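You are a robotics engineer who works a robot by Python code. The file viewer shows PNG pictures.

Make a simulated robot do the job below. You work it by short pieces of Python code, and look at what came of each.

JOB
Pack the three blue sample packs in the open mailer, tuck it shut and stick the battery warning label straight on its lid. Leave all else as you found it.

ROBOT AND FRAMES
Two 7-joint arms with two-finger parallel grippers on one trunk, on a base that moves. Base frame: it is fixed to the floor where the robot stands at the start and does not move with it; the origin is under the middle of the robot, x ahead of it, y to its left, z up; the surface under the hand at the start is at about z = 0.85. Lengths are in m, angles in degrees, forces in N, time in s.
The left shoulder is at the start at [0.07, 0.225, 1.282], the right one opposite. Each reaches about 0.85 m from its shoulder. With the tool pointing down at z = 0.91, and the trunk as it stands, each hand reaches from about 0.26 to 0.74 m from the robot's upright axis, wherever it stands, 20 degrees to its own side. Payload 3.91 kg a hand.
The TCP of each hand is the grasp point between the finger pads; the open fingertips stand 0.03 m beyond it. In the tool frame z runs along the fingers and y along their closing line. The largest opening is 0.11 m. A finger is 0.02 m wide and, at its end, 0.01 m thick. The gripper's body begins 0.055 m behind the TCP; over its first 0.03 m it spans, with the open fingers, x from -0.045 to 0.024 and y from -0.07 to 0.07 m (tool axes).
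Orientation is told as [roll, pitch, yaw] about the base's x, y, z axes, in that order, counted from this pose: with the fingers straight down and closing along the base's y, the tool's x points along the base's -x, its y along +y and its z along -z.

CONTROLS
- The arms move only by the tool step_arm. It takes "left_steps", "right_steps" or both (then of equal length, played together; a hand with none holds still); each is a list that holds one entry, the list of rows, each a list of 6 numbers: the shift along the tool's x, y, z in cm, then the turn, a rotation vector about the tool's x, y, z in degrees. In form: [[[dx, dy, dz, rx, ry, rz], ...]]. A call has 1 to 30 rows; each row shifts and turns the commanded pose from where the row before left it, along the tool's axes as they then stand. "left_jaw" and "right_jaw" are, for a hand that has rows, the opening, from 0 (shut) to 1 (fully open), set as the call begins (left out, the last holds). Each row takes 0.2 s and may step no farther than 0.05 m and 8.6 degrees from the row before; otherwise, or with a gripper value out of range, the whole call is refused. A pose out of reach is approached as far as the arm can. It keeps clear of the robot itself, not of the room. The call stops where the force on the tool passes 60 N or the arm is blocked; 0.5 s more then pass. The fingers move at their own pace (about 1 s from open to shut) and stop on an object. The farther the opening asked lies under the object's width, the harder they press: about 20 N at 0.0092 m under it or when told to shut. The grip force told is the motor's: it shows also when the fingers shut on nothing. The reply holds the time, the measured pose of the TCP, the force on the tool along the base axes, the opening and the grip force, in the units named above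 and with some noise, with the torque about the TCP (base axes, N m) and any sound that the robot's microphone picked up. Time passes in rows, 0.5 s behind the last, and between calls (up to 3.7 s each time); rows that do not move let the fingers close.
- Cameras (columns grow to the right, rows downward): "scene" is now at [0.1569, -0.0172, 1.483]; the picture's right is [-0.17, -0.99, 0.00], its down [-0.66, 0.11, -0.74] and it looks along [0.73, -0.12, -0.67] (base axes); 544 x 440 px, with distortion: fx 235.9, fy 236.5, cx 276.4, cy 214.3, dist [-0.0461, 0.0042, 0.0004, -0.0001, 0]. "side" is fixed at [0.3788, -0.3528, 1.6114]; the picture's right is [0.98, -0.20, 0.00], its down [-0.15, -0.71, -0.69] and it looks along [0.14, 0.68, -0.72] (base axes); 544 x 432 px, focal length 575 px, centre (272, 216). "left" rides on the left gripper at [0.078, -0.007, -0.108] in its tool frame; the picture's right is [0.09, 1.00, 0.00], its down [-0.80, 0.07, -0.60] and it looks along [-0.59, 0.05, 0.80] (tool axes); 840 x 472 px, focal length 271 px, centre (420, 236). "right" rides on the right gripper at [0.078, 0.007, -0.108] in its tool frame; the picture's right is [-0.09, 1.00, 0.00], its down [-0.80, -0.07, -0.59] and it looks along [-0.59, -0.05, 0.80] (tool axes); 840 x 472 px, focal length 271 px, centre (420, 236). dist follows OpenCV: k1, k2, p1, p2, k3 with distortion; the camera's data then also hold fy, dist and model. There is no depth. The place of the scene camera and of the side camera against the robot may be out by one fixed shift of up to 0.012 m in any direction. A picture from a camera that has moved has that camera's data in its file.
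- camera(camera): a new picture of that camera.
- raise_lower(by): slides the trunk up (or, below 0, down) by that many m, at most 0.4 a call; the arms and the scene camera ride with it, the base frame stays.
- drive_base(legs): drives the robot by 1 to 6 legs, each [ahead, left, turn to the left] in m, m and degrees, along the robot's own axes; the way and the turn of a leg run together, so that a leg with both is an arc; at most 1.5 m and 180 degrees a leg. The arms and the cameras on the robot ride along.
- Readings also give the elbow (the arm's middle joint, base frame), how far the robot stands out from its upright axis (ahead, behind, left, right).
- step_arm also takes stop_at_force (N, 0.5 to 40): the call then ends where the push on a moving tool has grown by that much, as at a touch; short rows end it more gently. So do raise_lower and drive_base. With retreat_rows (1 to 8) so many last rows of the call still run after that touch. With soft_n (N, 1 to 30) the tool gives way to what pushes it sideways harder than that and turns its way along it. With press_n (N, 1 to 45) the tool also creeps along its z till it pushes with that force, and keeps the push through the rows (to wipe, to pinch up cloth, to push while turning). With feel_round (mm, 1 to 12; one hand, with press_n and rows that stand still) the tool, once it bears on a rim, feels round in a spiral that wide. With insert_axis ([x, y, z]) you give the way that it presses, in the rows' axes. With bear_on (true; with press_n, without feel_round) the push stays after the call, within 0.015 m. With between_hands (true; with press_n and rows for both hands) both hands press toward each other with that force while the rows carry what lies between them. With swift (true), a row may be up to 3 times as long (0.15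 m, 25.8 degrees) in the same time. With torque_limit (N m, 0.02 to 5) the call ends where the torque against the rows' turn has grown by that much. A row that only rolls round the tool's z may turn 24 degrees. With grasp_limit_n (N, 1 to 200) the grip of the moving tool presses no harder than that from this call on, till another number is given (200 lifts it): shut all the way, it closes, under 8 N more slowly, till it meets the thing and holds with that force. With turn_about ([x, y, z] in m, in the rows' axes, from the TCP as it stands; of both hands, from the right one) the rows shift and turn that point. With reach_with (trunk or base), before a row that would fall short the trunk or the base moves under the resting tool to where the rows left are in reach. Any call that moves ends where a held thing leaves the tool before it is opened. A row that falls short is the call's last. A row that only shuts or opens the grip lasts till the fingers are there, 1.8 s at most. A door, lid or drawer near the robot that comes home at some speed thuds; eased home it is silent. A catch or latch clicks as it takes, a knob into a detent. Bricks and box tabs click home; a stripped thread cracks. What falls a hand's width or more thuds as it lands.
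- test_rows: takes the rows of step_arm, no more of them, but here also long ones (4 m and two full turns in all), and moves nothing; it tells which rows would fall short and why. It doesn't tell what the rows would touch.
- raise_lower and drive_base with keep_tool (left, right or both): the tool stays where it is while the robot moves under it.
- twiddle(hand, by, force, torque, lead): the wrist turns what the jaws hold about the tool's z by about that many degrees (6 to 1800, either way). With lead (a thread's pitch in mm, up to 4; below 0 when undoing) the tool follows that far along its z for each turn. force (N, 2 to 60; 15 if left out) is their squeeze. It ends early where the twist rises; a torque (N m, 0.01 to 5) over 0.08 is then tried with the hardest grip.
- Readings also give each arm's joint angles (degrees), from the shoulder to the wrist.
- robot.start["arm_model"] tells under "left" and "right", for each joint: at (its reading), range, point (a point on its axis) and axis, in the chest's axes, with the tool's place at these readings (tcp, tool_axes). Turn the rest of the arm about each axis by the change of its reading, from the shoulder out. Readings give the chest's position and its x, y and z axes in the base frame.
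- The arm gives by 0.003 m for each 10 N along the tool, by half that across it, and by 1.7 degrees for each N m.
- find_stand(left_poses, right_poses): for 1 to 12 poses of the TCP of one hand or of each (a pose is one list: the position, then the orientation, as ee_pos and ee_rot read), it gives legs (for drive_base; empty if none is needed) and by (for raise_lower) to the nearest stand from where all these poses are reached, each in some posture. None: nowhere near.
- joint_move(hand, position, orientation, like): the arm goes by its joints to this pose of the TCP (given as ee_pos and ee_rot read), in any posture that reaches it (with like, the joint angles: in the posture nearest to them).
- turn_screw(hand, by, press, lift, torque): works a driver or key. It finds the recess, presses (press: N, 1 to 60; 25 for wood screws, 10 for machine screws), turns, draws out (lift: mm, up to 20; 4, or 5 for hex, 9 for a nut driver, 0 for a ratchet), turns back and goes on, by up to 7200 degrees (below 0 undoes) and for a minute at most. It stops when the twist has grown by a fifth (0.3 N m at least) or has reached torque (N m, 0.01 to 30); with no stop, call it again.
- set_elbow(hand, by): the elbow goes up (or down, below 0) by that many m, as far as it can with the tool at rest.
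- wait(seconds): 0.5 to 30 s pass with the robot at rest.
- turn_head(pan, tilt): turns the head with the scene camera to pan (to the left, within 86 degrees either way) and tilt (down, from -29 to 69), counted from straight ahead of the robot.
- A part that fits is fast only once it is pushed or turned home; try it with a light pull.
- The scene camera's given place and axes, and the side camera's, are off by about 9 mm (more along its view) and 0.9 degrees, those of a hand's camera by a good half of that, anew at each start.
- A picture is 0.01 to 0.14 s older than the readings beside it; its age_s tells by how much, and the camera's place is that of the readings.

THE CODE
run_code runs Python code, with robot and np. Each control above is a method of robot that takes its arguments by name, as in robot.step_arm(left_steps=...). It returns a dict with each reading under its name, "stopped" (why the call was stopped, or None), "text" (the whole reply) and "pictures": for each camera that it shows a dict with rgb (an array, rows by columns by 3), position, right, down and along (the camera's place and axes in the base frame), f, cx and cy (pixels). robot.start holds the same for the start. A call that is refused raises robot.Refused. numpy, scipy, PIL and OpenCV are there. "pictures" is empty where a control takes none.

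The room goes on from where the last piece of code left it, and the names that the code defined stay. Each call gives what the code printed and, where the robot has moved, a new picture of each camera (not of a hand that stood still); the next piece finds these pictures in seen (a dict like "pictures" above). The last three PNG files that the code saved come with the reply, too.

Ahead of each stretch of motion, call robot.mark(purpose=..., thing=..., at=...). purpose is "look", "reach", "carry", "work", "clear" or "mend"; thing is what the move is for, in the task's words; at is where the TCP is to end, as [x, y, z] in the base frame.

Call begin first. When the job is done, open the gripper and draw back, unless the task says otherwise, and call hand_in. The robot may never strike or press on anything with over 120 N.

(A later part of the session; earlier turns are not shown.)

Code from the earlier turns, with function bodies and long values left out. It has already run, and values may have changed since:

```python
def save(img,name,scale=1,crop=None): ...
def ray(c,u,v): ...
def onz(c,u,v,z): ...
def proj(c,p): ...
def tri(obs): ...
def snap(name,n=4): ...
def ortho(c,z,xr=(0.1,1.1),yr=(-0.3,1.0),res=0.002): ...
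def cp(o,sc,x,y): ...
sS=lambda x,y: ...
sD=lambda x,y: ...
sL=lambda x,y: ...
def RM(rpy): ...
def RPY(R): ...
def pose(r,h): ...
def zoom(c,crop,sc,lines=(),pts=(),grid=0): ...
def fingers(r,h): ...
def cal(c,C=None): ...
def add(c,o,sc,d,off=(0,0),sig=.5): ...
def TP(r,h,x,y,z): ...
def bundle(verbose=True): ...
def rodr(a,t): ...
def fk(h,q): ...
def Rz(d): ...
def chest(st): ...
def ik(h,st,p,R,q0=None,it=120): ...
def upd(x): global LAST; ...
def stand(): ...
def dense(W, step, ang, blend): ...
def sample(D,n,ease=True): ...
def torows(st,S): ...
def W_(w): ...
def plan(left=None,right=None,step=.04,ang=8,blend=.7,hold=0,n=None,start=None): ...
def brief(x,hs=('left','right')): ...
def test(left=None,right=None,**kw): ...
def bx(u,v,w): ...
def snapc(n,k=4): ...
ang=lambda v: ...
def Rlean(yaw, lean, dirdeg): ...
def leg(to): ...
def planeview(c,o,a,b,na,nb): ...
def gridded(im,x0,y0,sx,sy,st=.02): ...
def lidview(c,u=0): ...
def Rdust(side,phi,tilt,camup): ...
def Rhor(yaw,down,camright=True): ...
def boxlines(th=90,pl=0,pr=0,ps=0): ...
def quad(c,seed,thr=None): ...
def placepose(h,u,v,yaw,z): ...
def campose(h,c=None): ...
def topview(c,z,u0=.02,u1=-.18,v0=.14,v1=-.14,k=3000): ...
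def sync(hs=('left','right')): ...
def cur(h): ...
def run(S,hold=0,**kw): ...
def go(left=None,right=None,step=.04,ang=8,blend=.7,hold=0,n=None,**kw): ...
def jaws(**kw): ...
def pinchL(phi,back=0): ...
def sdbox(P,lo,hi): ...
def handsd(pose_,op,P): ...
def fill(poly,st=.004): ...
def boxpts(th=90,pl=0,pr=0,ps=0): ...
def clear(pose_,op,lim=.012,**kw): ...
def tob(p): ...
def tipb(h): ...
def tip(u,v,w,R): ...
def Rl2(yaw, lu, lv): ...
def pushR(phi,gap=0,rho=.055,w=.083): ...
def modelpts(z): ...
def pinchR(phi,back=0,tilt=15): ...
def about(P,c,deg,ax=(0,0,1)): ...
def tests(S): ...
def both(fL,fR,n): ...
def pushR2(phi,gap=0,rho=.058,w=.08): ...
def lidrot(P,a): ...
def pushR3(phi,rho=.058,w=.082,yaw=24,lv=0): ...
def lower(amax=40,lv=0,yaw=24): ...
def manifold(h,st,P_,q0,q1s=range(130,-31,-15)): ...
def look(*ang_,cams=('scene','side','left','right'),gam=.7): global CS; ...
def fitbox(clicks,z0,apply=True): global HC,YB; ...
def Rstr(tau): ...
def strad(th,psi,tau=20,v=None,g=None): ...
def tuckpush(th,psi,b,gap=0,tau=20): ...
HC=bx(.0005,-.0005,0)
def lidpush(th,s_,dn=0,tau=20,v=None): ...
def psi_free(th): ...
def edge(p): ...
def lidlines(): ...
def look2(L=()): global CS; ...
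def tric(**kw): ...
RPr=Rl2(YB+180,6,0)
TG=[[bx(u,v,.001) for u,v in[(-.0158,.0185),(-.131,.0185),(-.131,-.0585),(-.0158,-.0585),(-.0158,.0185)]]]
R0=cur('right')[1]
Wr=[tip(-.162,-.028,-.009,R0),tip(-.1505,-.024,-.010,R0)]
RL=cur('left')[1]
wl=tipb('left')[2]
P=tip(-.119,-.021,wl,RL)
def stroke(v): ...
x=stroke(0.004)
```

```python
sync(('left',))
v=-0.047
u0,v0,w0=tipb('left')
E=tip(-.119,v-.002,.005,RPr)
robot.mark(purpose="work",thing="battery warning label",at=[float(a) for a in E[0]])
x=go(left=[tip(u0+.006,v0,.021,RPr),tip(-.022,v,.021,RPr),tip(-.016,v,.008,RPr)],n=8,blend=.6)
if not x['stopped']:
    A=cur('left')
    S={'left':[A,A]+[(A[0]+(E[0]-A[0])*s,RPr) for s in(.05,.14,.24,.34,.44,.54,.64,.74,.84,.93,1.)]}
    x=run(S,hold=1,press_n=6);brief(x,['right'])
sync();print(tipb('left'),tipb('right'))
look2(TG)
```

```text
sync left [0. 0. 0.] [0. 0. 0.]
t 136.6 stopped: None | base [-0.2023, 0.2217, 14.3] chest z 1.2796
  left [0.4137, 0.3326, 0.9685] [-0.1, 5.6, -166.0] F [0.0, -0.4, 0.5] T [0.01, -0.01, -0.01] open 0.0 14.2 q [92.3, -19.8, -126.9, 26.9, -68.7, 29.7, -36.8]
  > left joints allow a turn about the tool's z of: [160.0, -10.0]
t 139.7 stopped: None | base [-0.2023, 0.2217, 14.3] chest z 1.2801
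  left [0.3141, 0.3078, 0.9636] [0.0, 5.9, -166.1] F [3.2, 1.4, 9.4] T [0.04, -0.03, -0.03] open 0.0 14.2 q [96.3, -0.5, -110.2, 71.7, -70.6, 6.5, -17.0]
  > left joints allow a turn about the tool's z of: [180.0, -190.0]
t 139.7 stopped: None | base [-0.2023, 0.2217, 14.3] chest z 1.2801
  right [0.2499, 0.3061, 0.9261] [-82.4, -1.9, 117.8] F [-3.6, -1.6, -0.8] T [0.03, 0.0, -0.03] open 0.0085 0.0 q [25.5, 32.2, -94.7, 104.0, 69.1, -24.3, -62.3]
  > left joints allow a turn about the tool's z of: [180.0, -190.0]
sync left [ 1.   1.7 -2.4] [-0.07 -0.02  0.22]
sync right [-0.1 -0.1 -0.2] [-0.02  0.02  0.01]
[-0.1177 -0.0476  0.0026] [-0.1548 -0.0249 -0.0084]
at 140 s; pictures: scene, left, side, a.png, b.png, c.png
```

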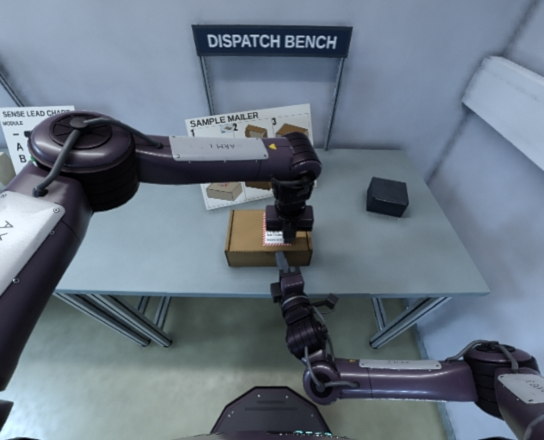

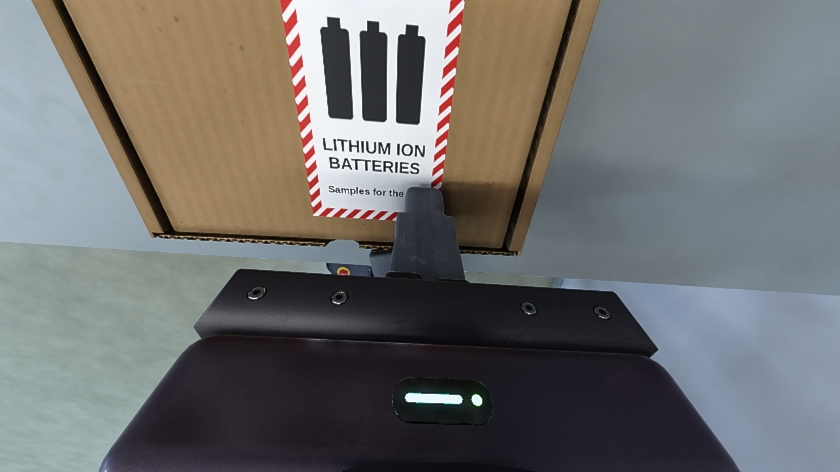

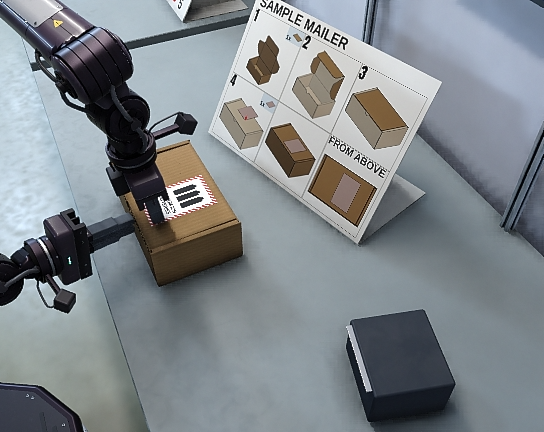

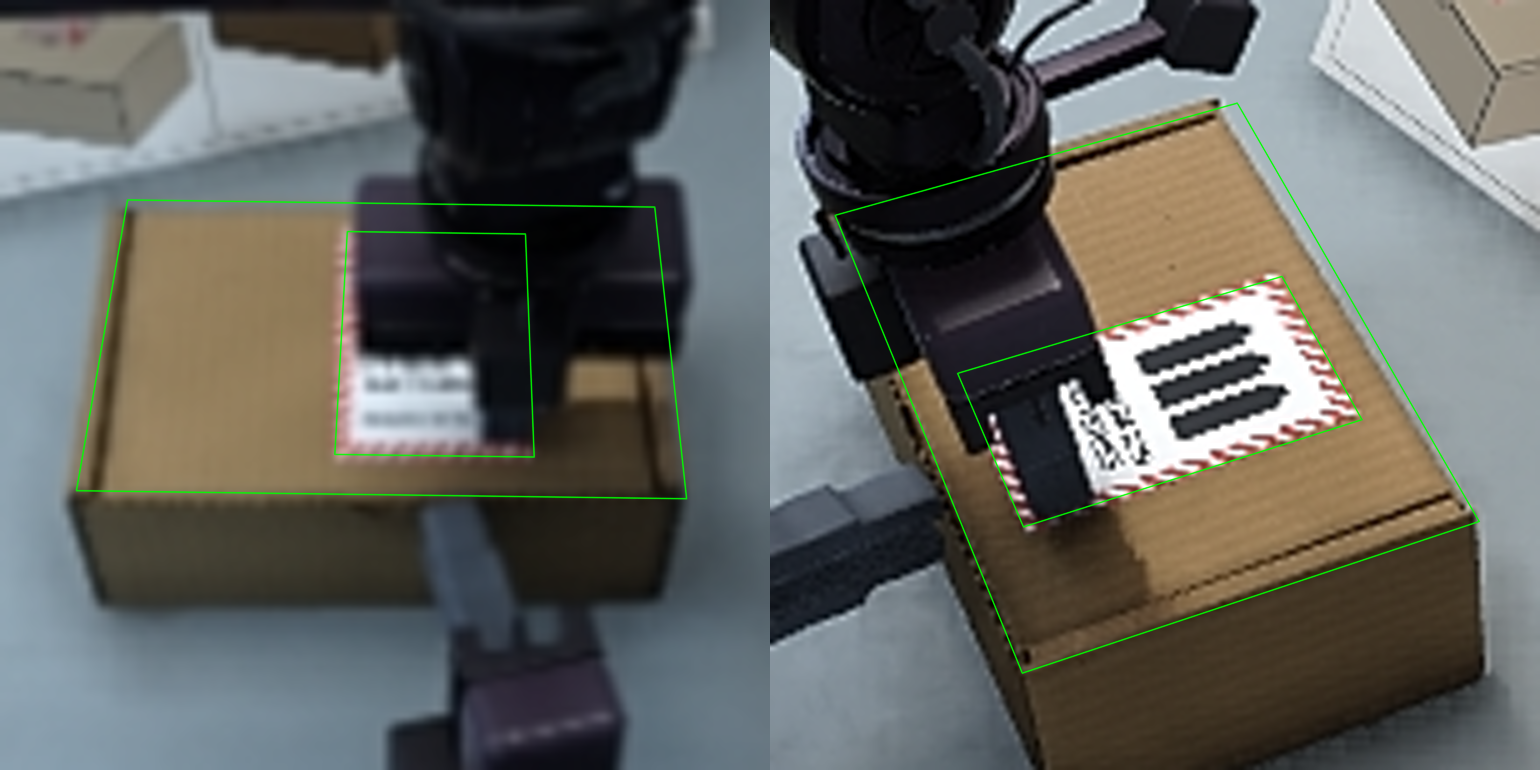

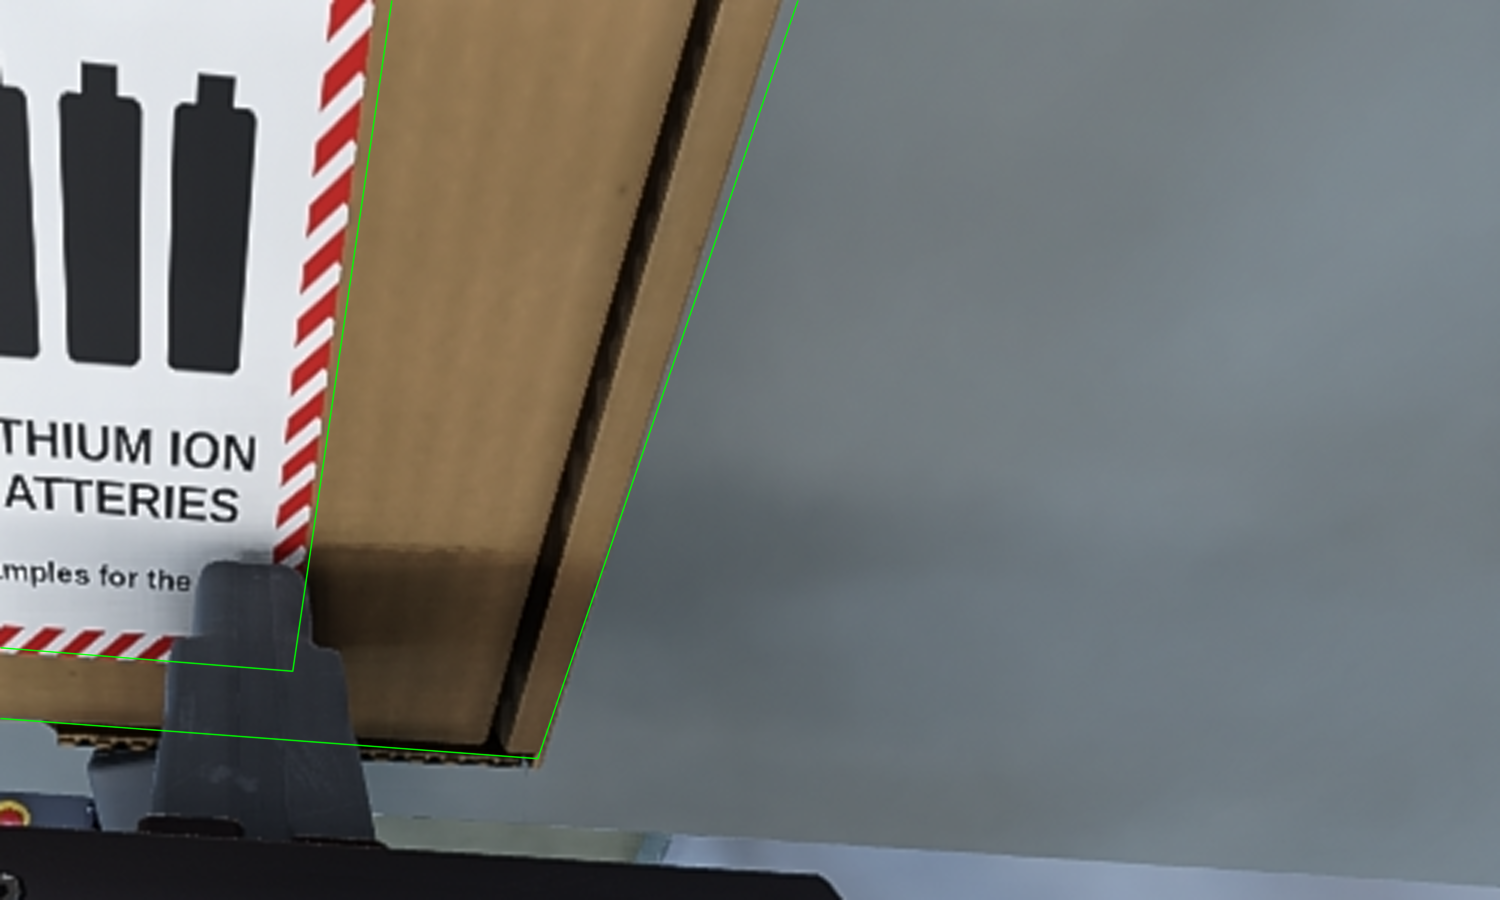

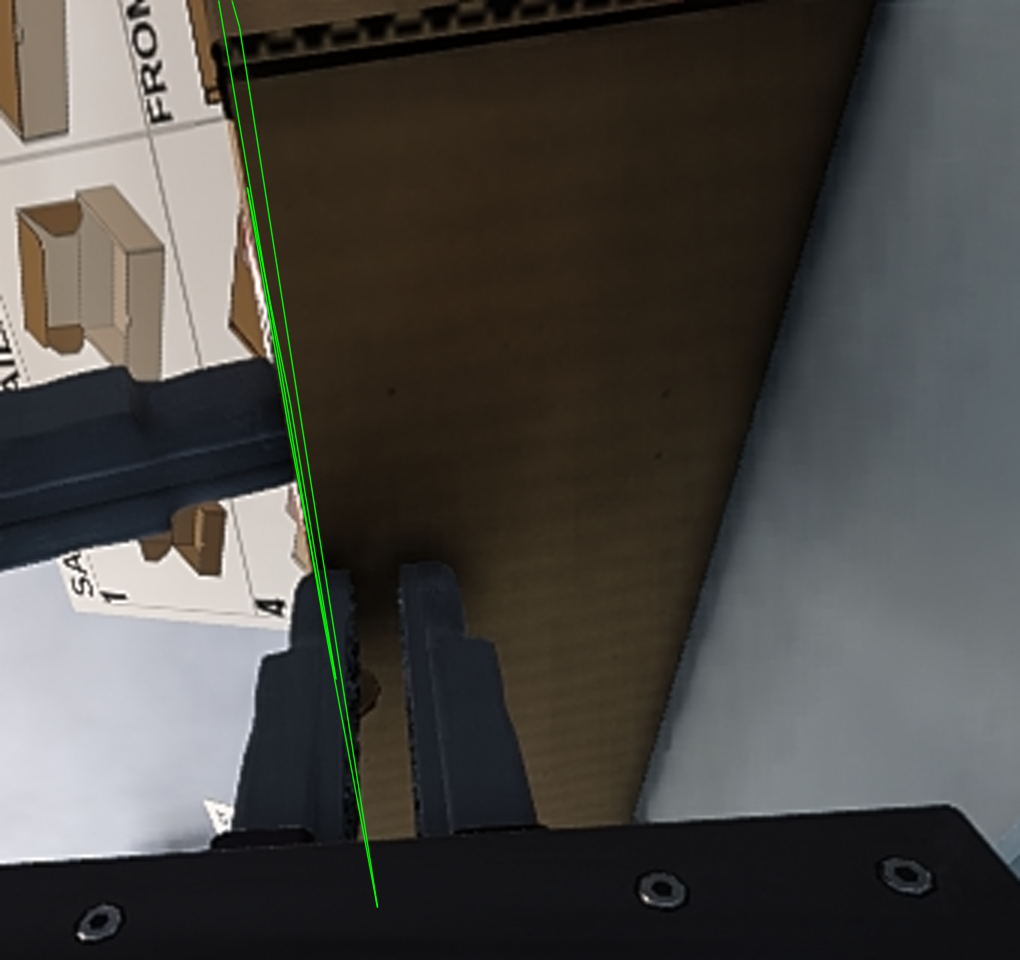

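```python
sync()
R0=cur('right')[1]
WL=[tip(-.118,-.047,.05,RPr),tip(-.19,.06,.19,RPr)]
WR=[tip(-.195,-.036,.004,R0),tip(-.25,-.22,.11,R0)]
a,S=plan(left=WL,right=WR,step=.035)
print(len(S['left']),[ (tob(p+R[:,2]*.03)*1000).round().tolist() for p,R in S['left'][:3]],[ (tob(p+R[:,2]*.03)*1000).round().tolist() for p,R in S['right'][:3]])
tests(S)
```

```text
sync left [0. 0. 0.] [0. 0. 0.]
sync right [0. 0. 0.] [0. 0. 0.]
10 [[-118.0, -47.0, 13.0], [-119.0, -45.0, 33.0], [-125.0, -37.0, 59.0]] [[-164.0, -28.0, -5.0], [-183.0, -38.0, 3.0], [-200.0, -57.0, 16.0]]
every row is in reach
at 140 s; pictures: scene, side
```

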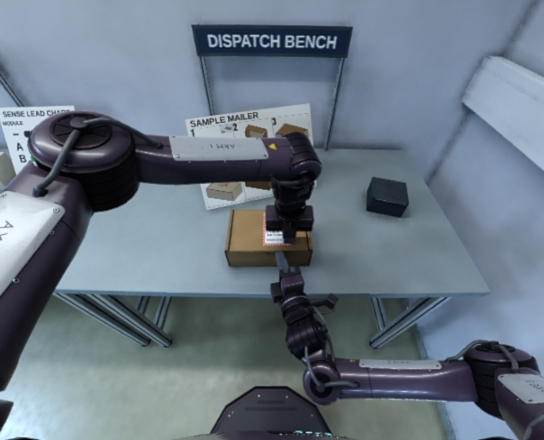

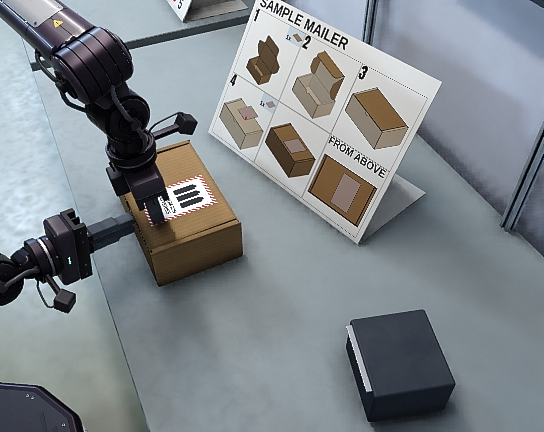

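```python
robot.mark(purpose="clear",thing="mailer",at=[float(a) for a in WL[-1][0]])
x=run(S,left_jaw=1.0,right_jaw=1.0)
sync()
look2(())
```

```text
t 142.8 stopped: None | base [-0.2023, 0.2218, 14.3] chest z 1.2798
  left [0.2209, 0.393, 1.1472] [-0.1, 5.4, -166.3] F [0.1, 0.5, 1.1] T [0.03, 0.0, 0.0] open 0.1096 0.1 q [131.3, 21.9, -113.9, 107.3, -71.0, 28.6, -7.2]
  right [0.2044, 0.0937, 1.0444] [-82.1, -1.6, 117.8] F [-0.2, -0.2, 0.4] T [0.01, -0.01, -0.01] open 0.1091 0.1 q [13.8, 85.3, -94.2, 143.9, 69.3, -7.4, -55.4]
  > left joints allow a turn about the tool's z of: [180.0, -180.0]
  > right joints allow a turn about the tool's z of: [220.0, -110.0]
sync left [ 2.1 -1.9 -4.7] [-0.13  0.48  0.06]
sync right [ 0.8  1.7 -0.4] [-0.23  0.1  -0.01]
at 143 s; pictures: scene, right, left, side, a.png, b.png, c.png
```

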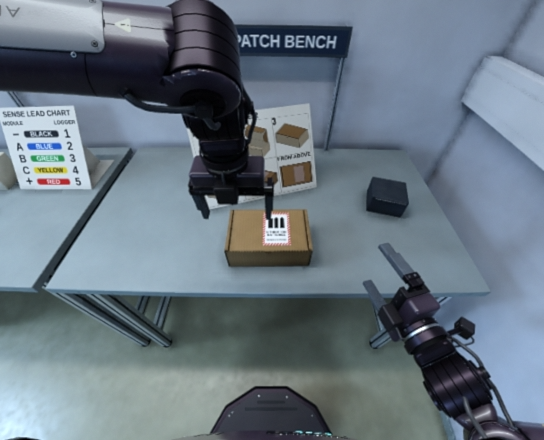

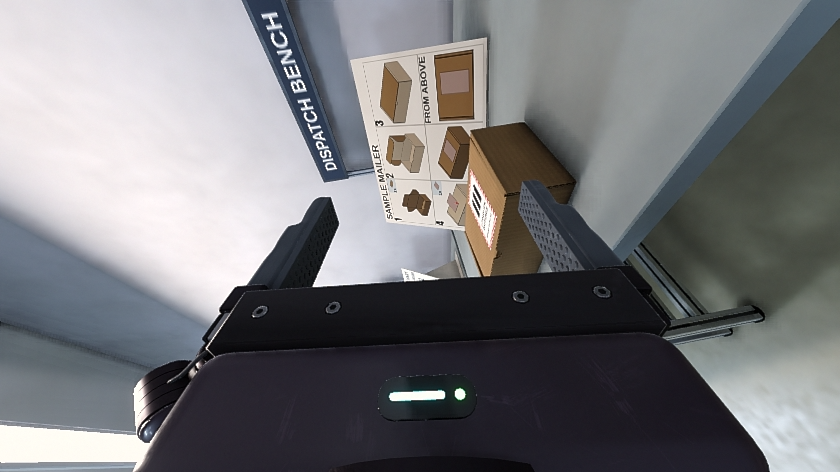

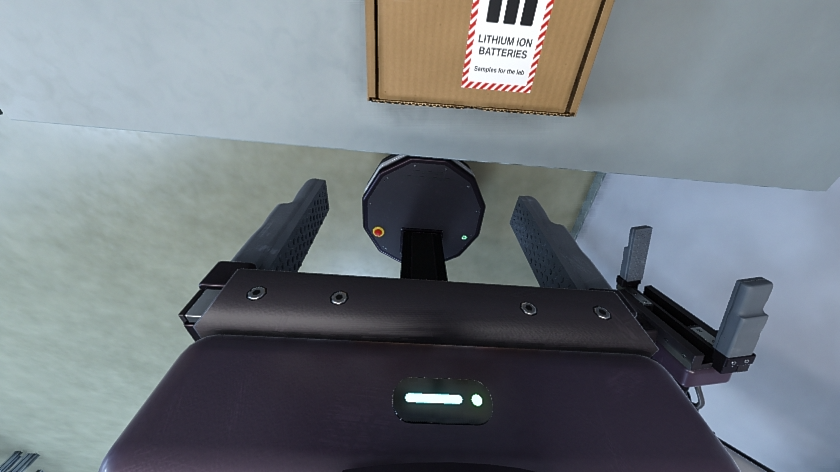

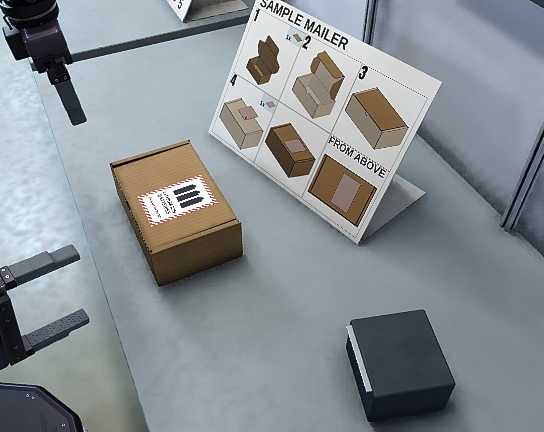

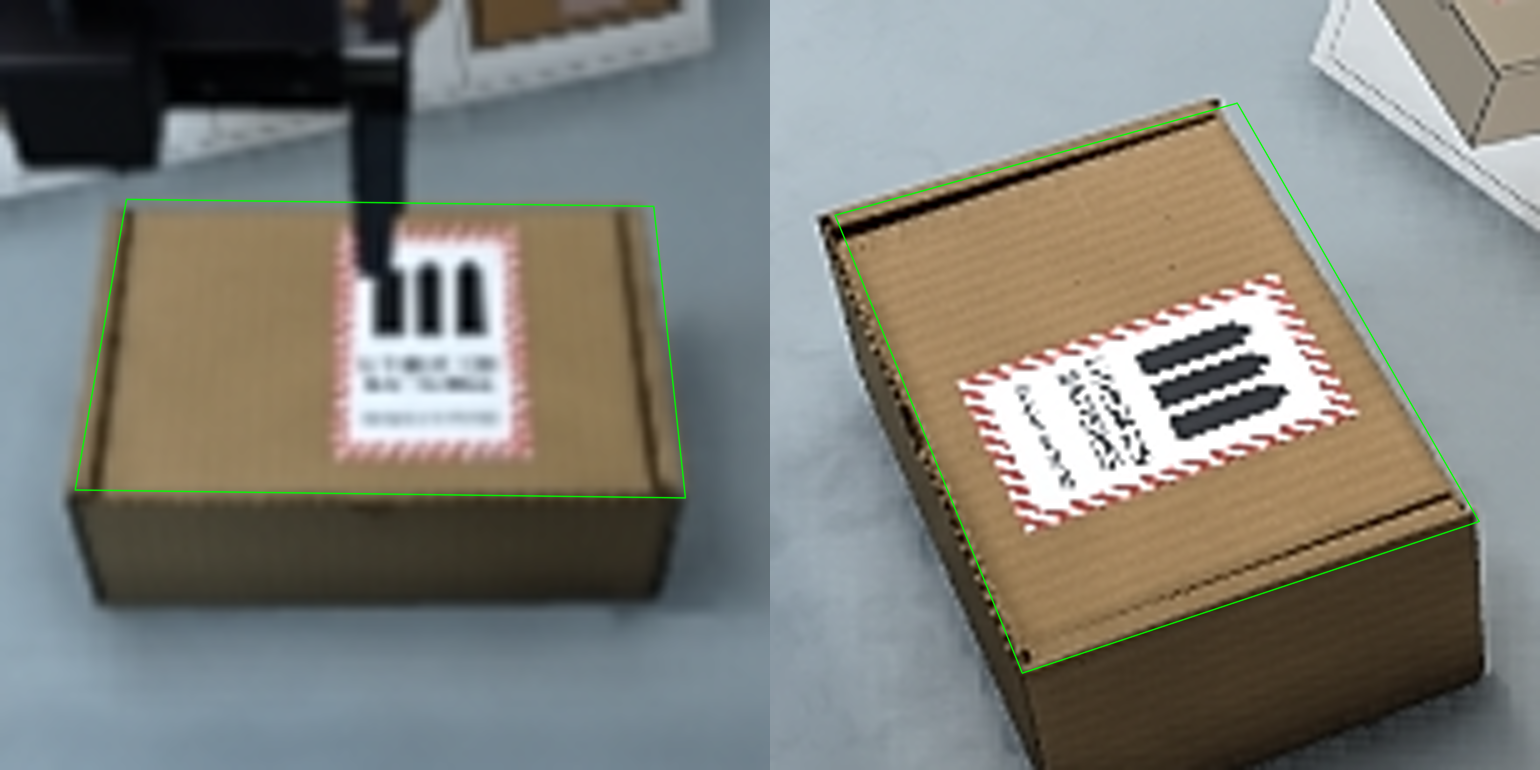

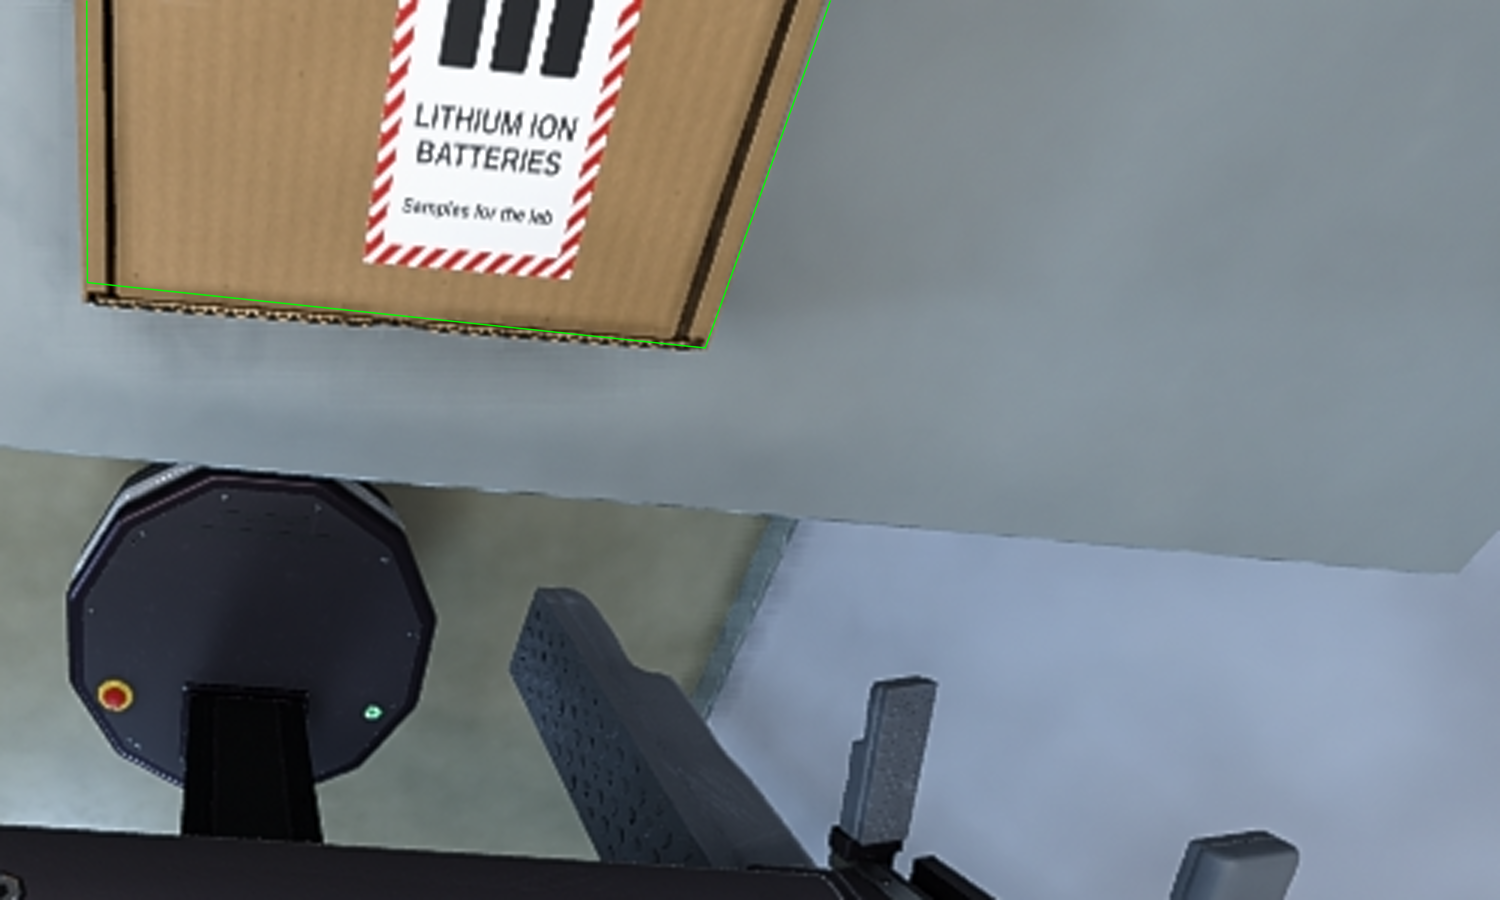

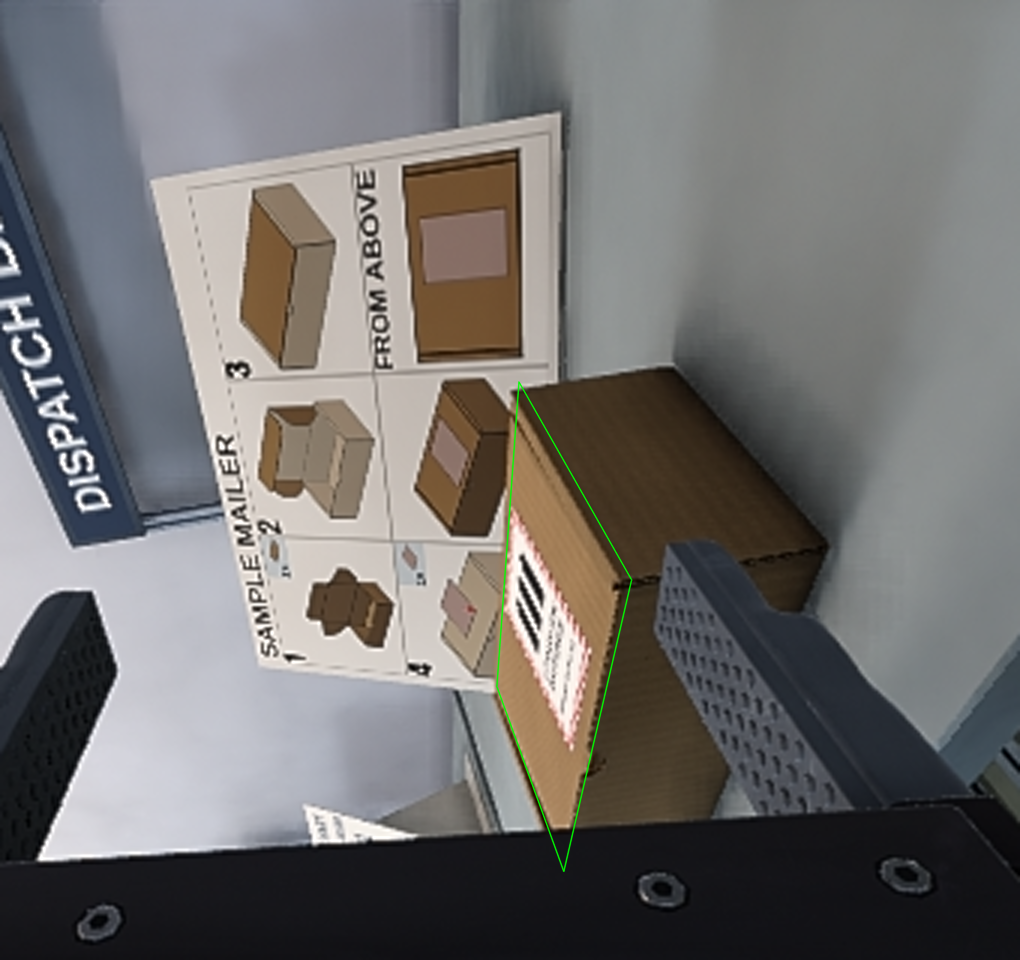

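```python
A=topview(cal(CS['side']),HC[2]+.002);B=topview(cal(CS['left']),HC[2]+.002)
save(np.hstack([A,B]),'a.png')
s0=robot.start['pictures']['side']['rgb'];s1=CS['side']['rgb']
import cv2
dif=np.clip(np.abs(s0.astype(int)-s1.astype(int))*2,0,255).astype(np.uint8)
save(np.hstack([s0,s1.astype(np.uint8),dif]),'b.png')
k=3000;u0,u1,v0,v1=.02,-.18,.14,-.14
for nme in('side','left'):
    im=planeview(cal(CS[nme]),bx(u0,v0,.002),bx(0,v1-v0,0)-HC,bx(u1-u0,0,0)-HC,int((v0-v1)*k)+1,int((u0-u1)*k)+1).astype(float)
    rows=np.arange(290 if nme=='left' else 130,430)
    lab=(im[...,2]>170)|((im[...,0]-im[...,1])>55)
    xl=[380-40+np.argmax(lab[r,340:420]) for r in rows];xr=[640-np.argmax(lab[r,560:641][::-1]) for r in rows]
    g=im.sum(2)
    sl=[70+np.argmin(g[r,70:120]) for r in rows];sr=[715+np.argmin(g[r,715:755]) for r in rows]
    print(nme,'label edges',[round(float(np.degrees(np.polyfit(rows,a,1)[0])),2) for a in(xl,xr)],'lid edges',[round(float(np.degrees(np.polyfit(rows,a,1)[0])),2) for a in(sl,sr)])
```

```text
side label edges [3.25, 3.13] lid edges [2.65, 1.88]
left label edges [1.02, 0.22] lid edges [1.67, 0.83]
at 143 s; pictures: a.png, b.png
```

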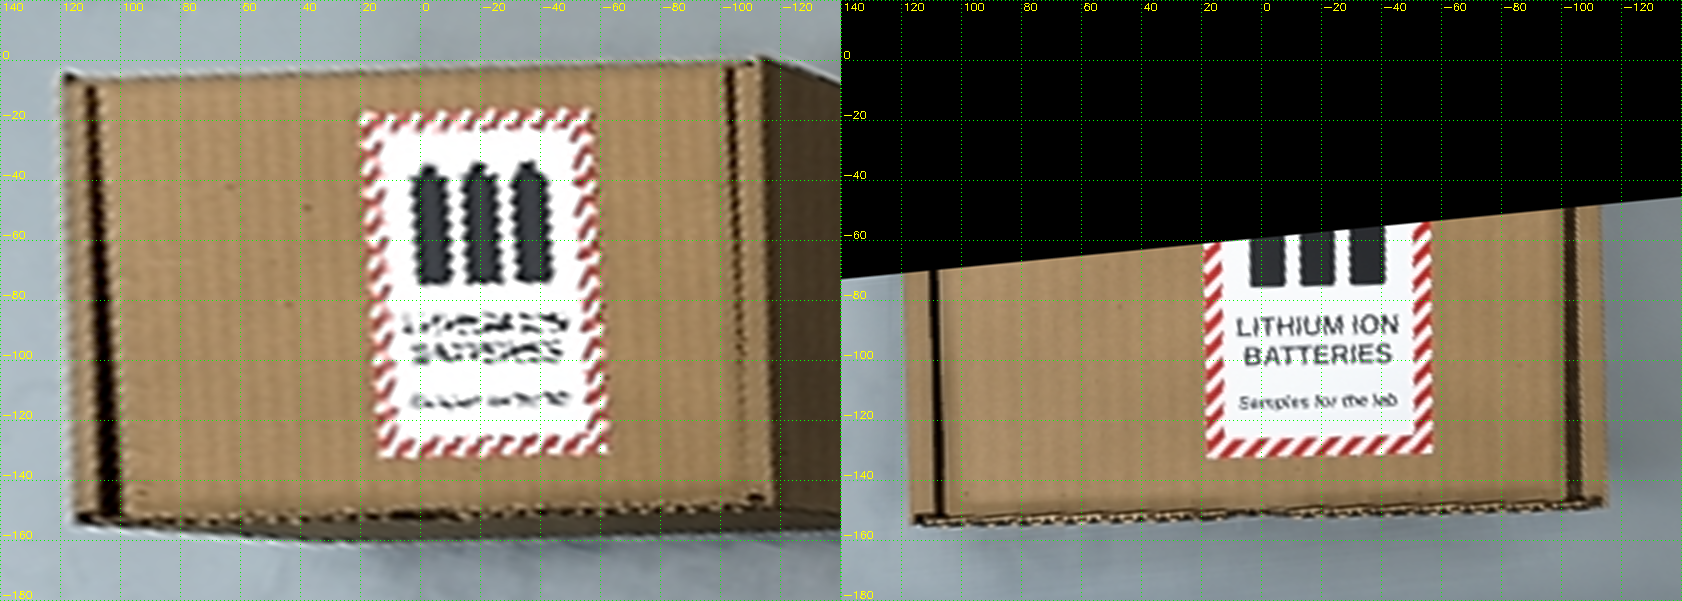

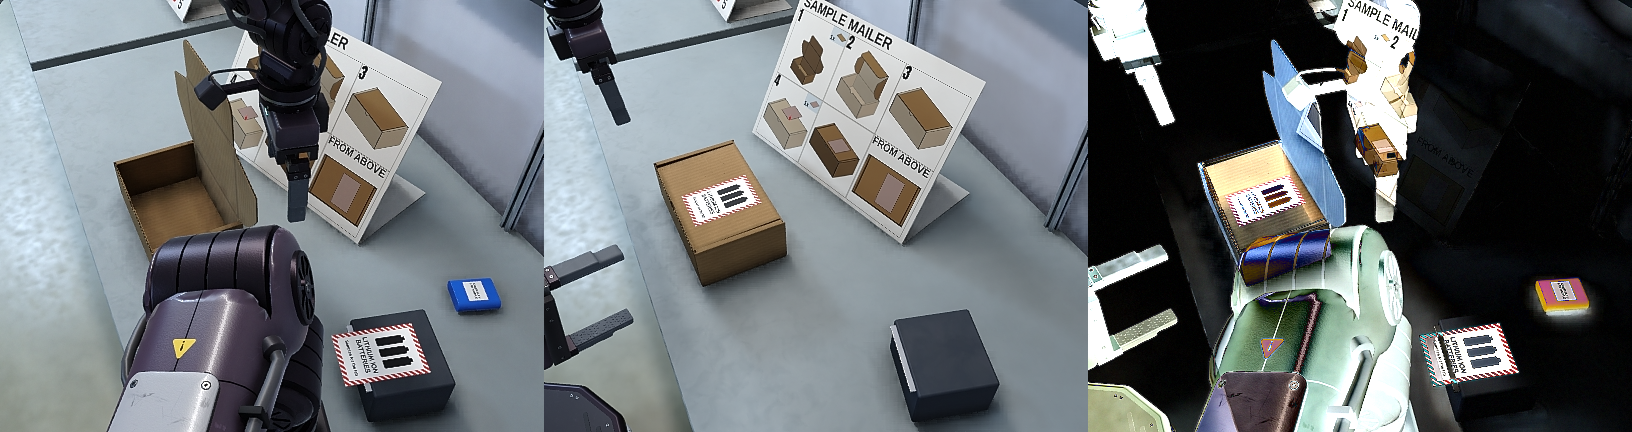

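Request:
hand_in()

```text
Handed in.
```

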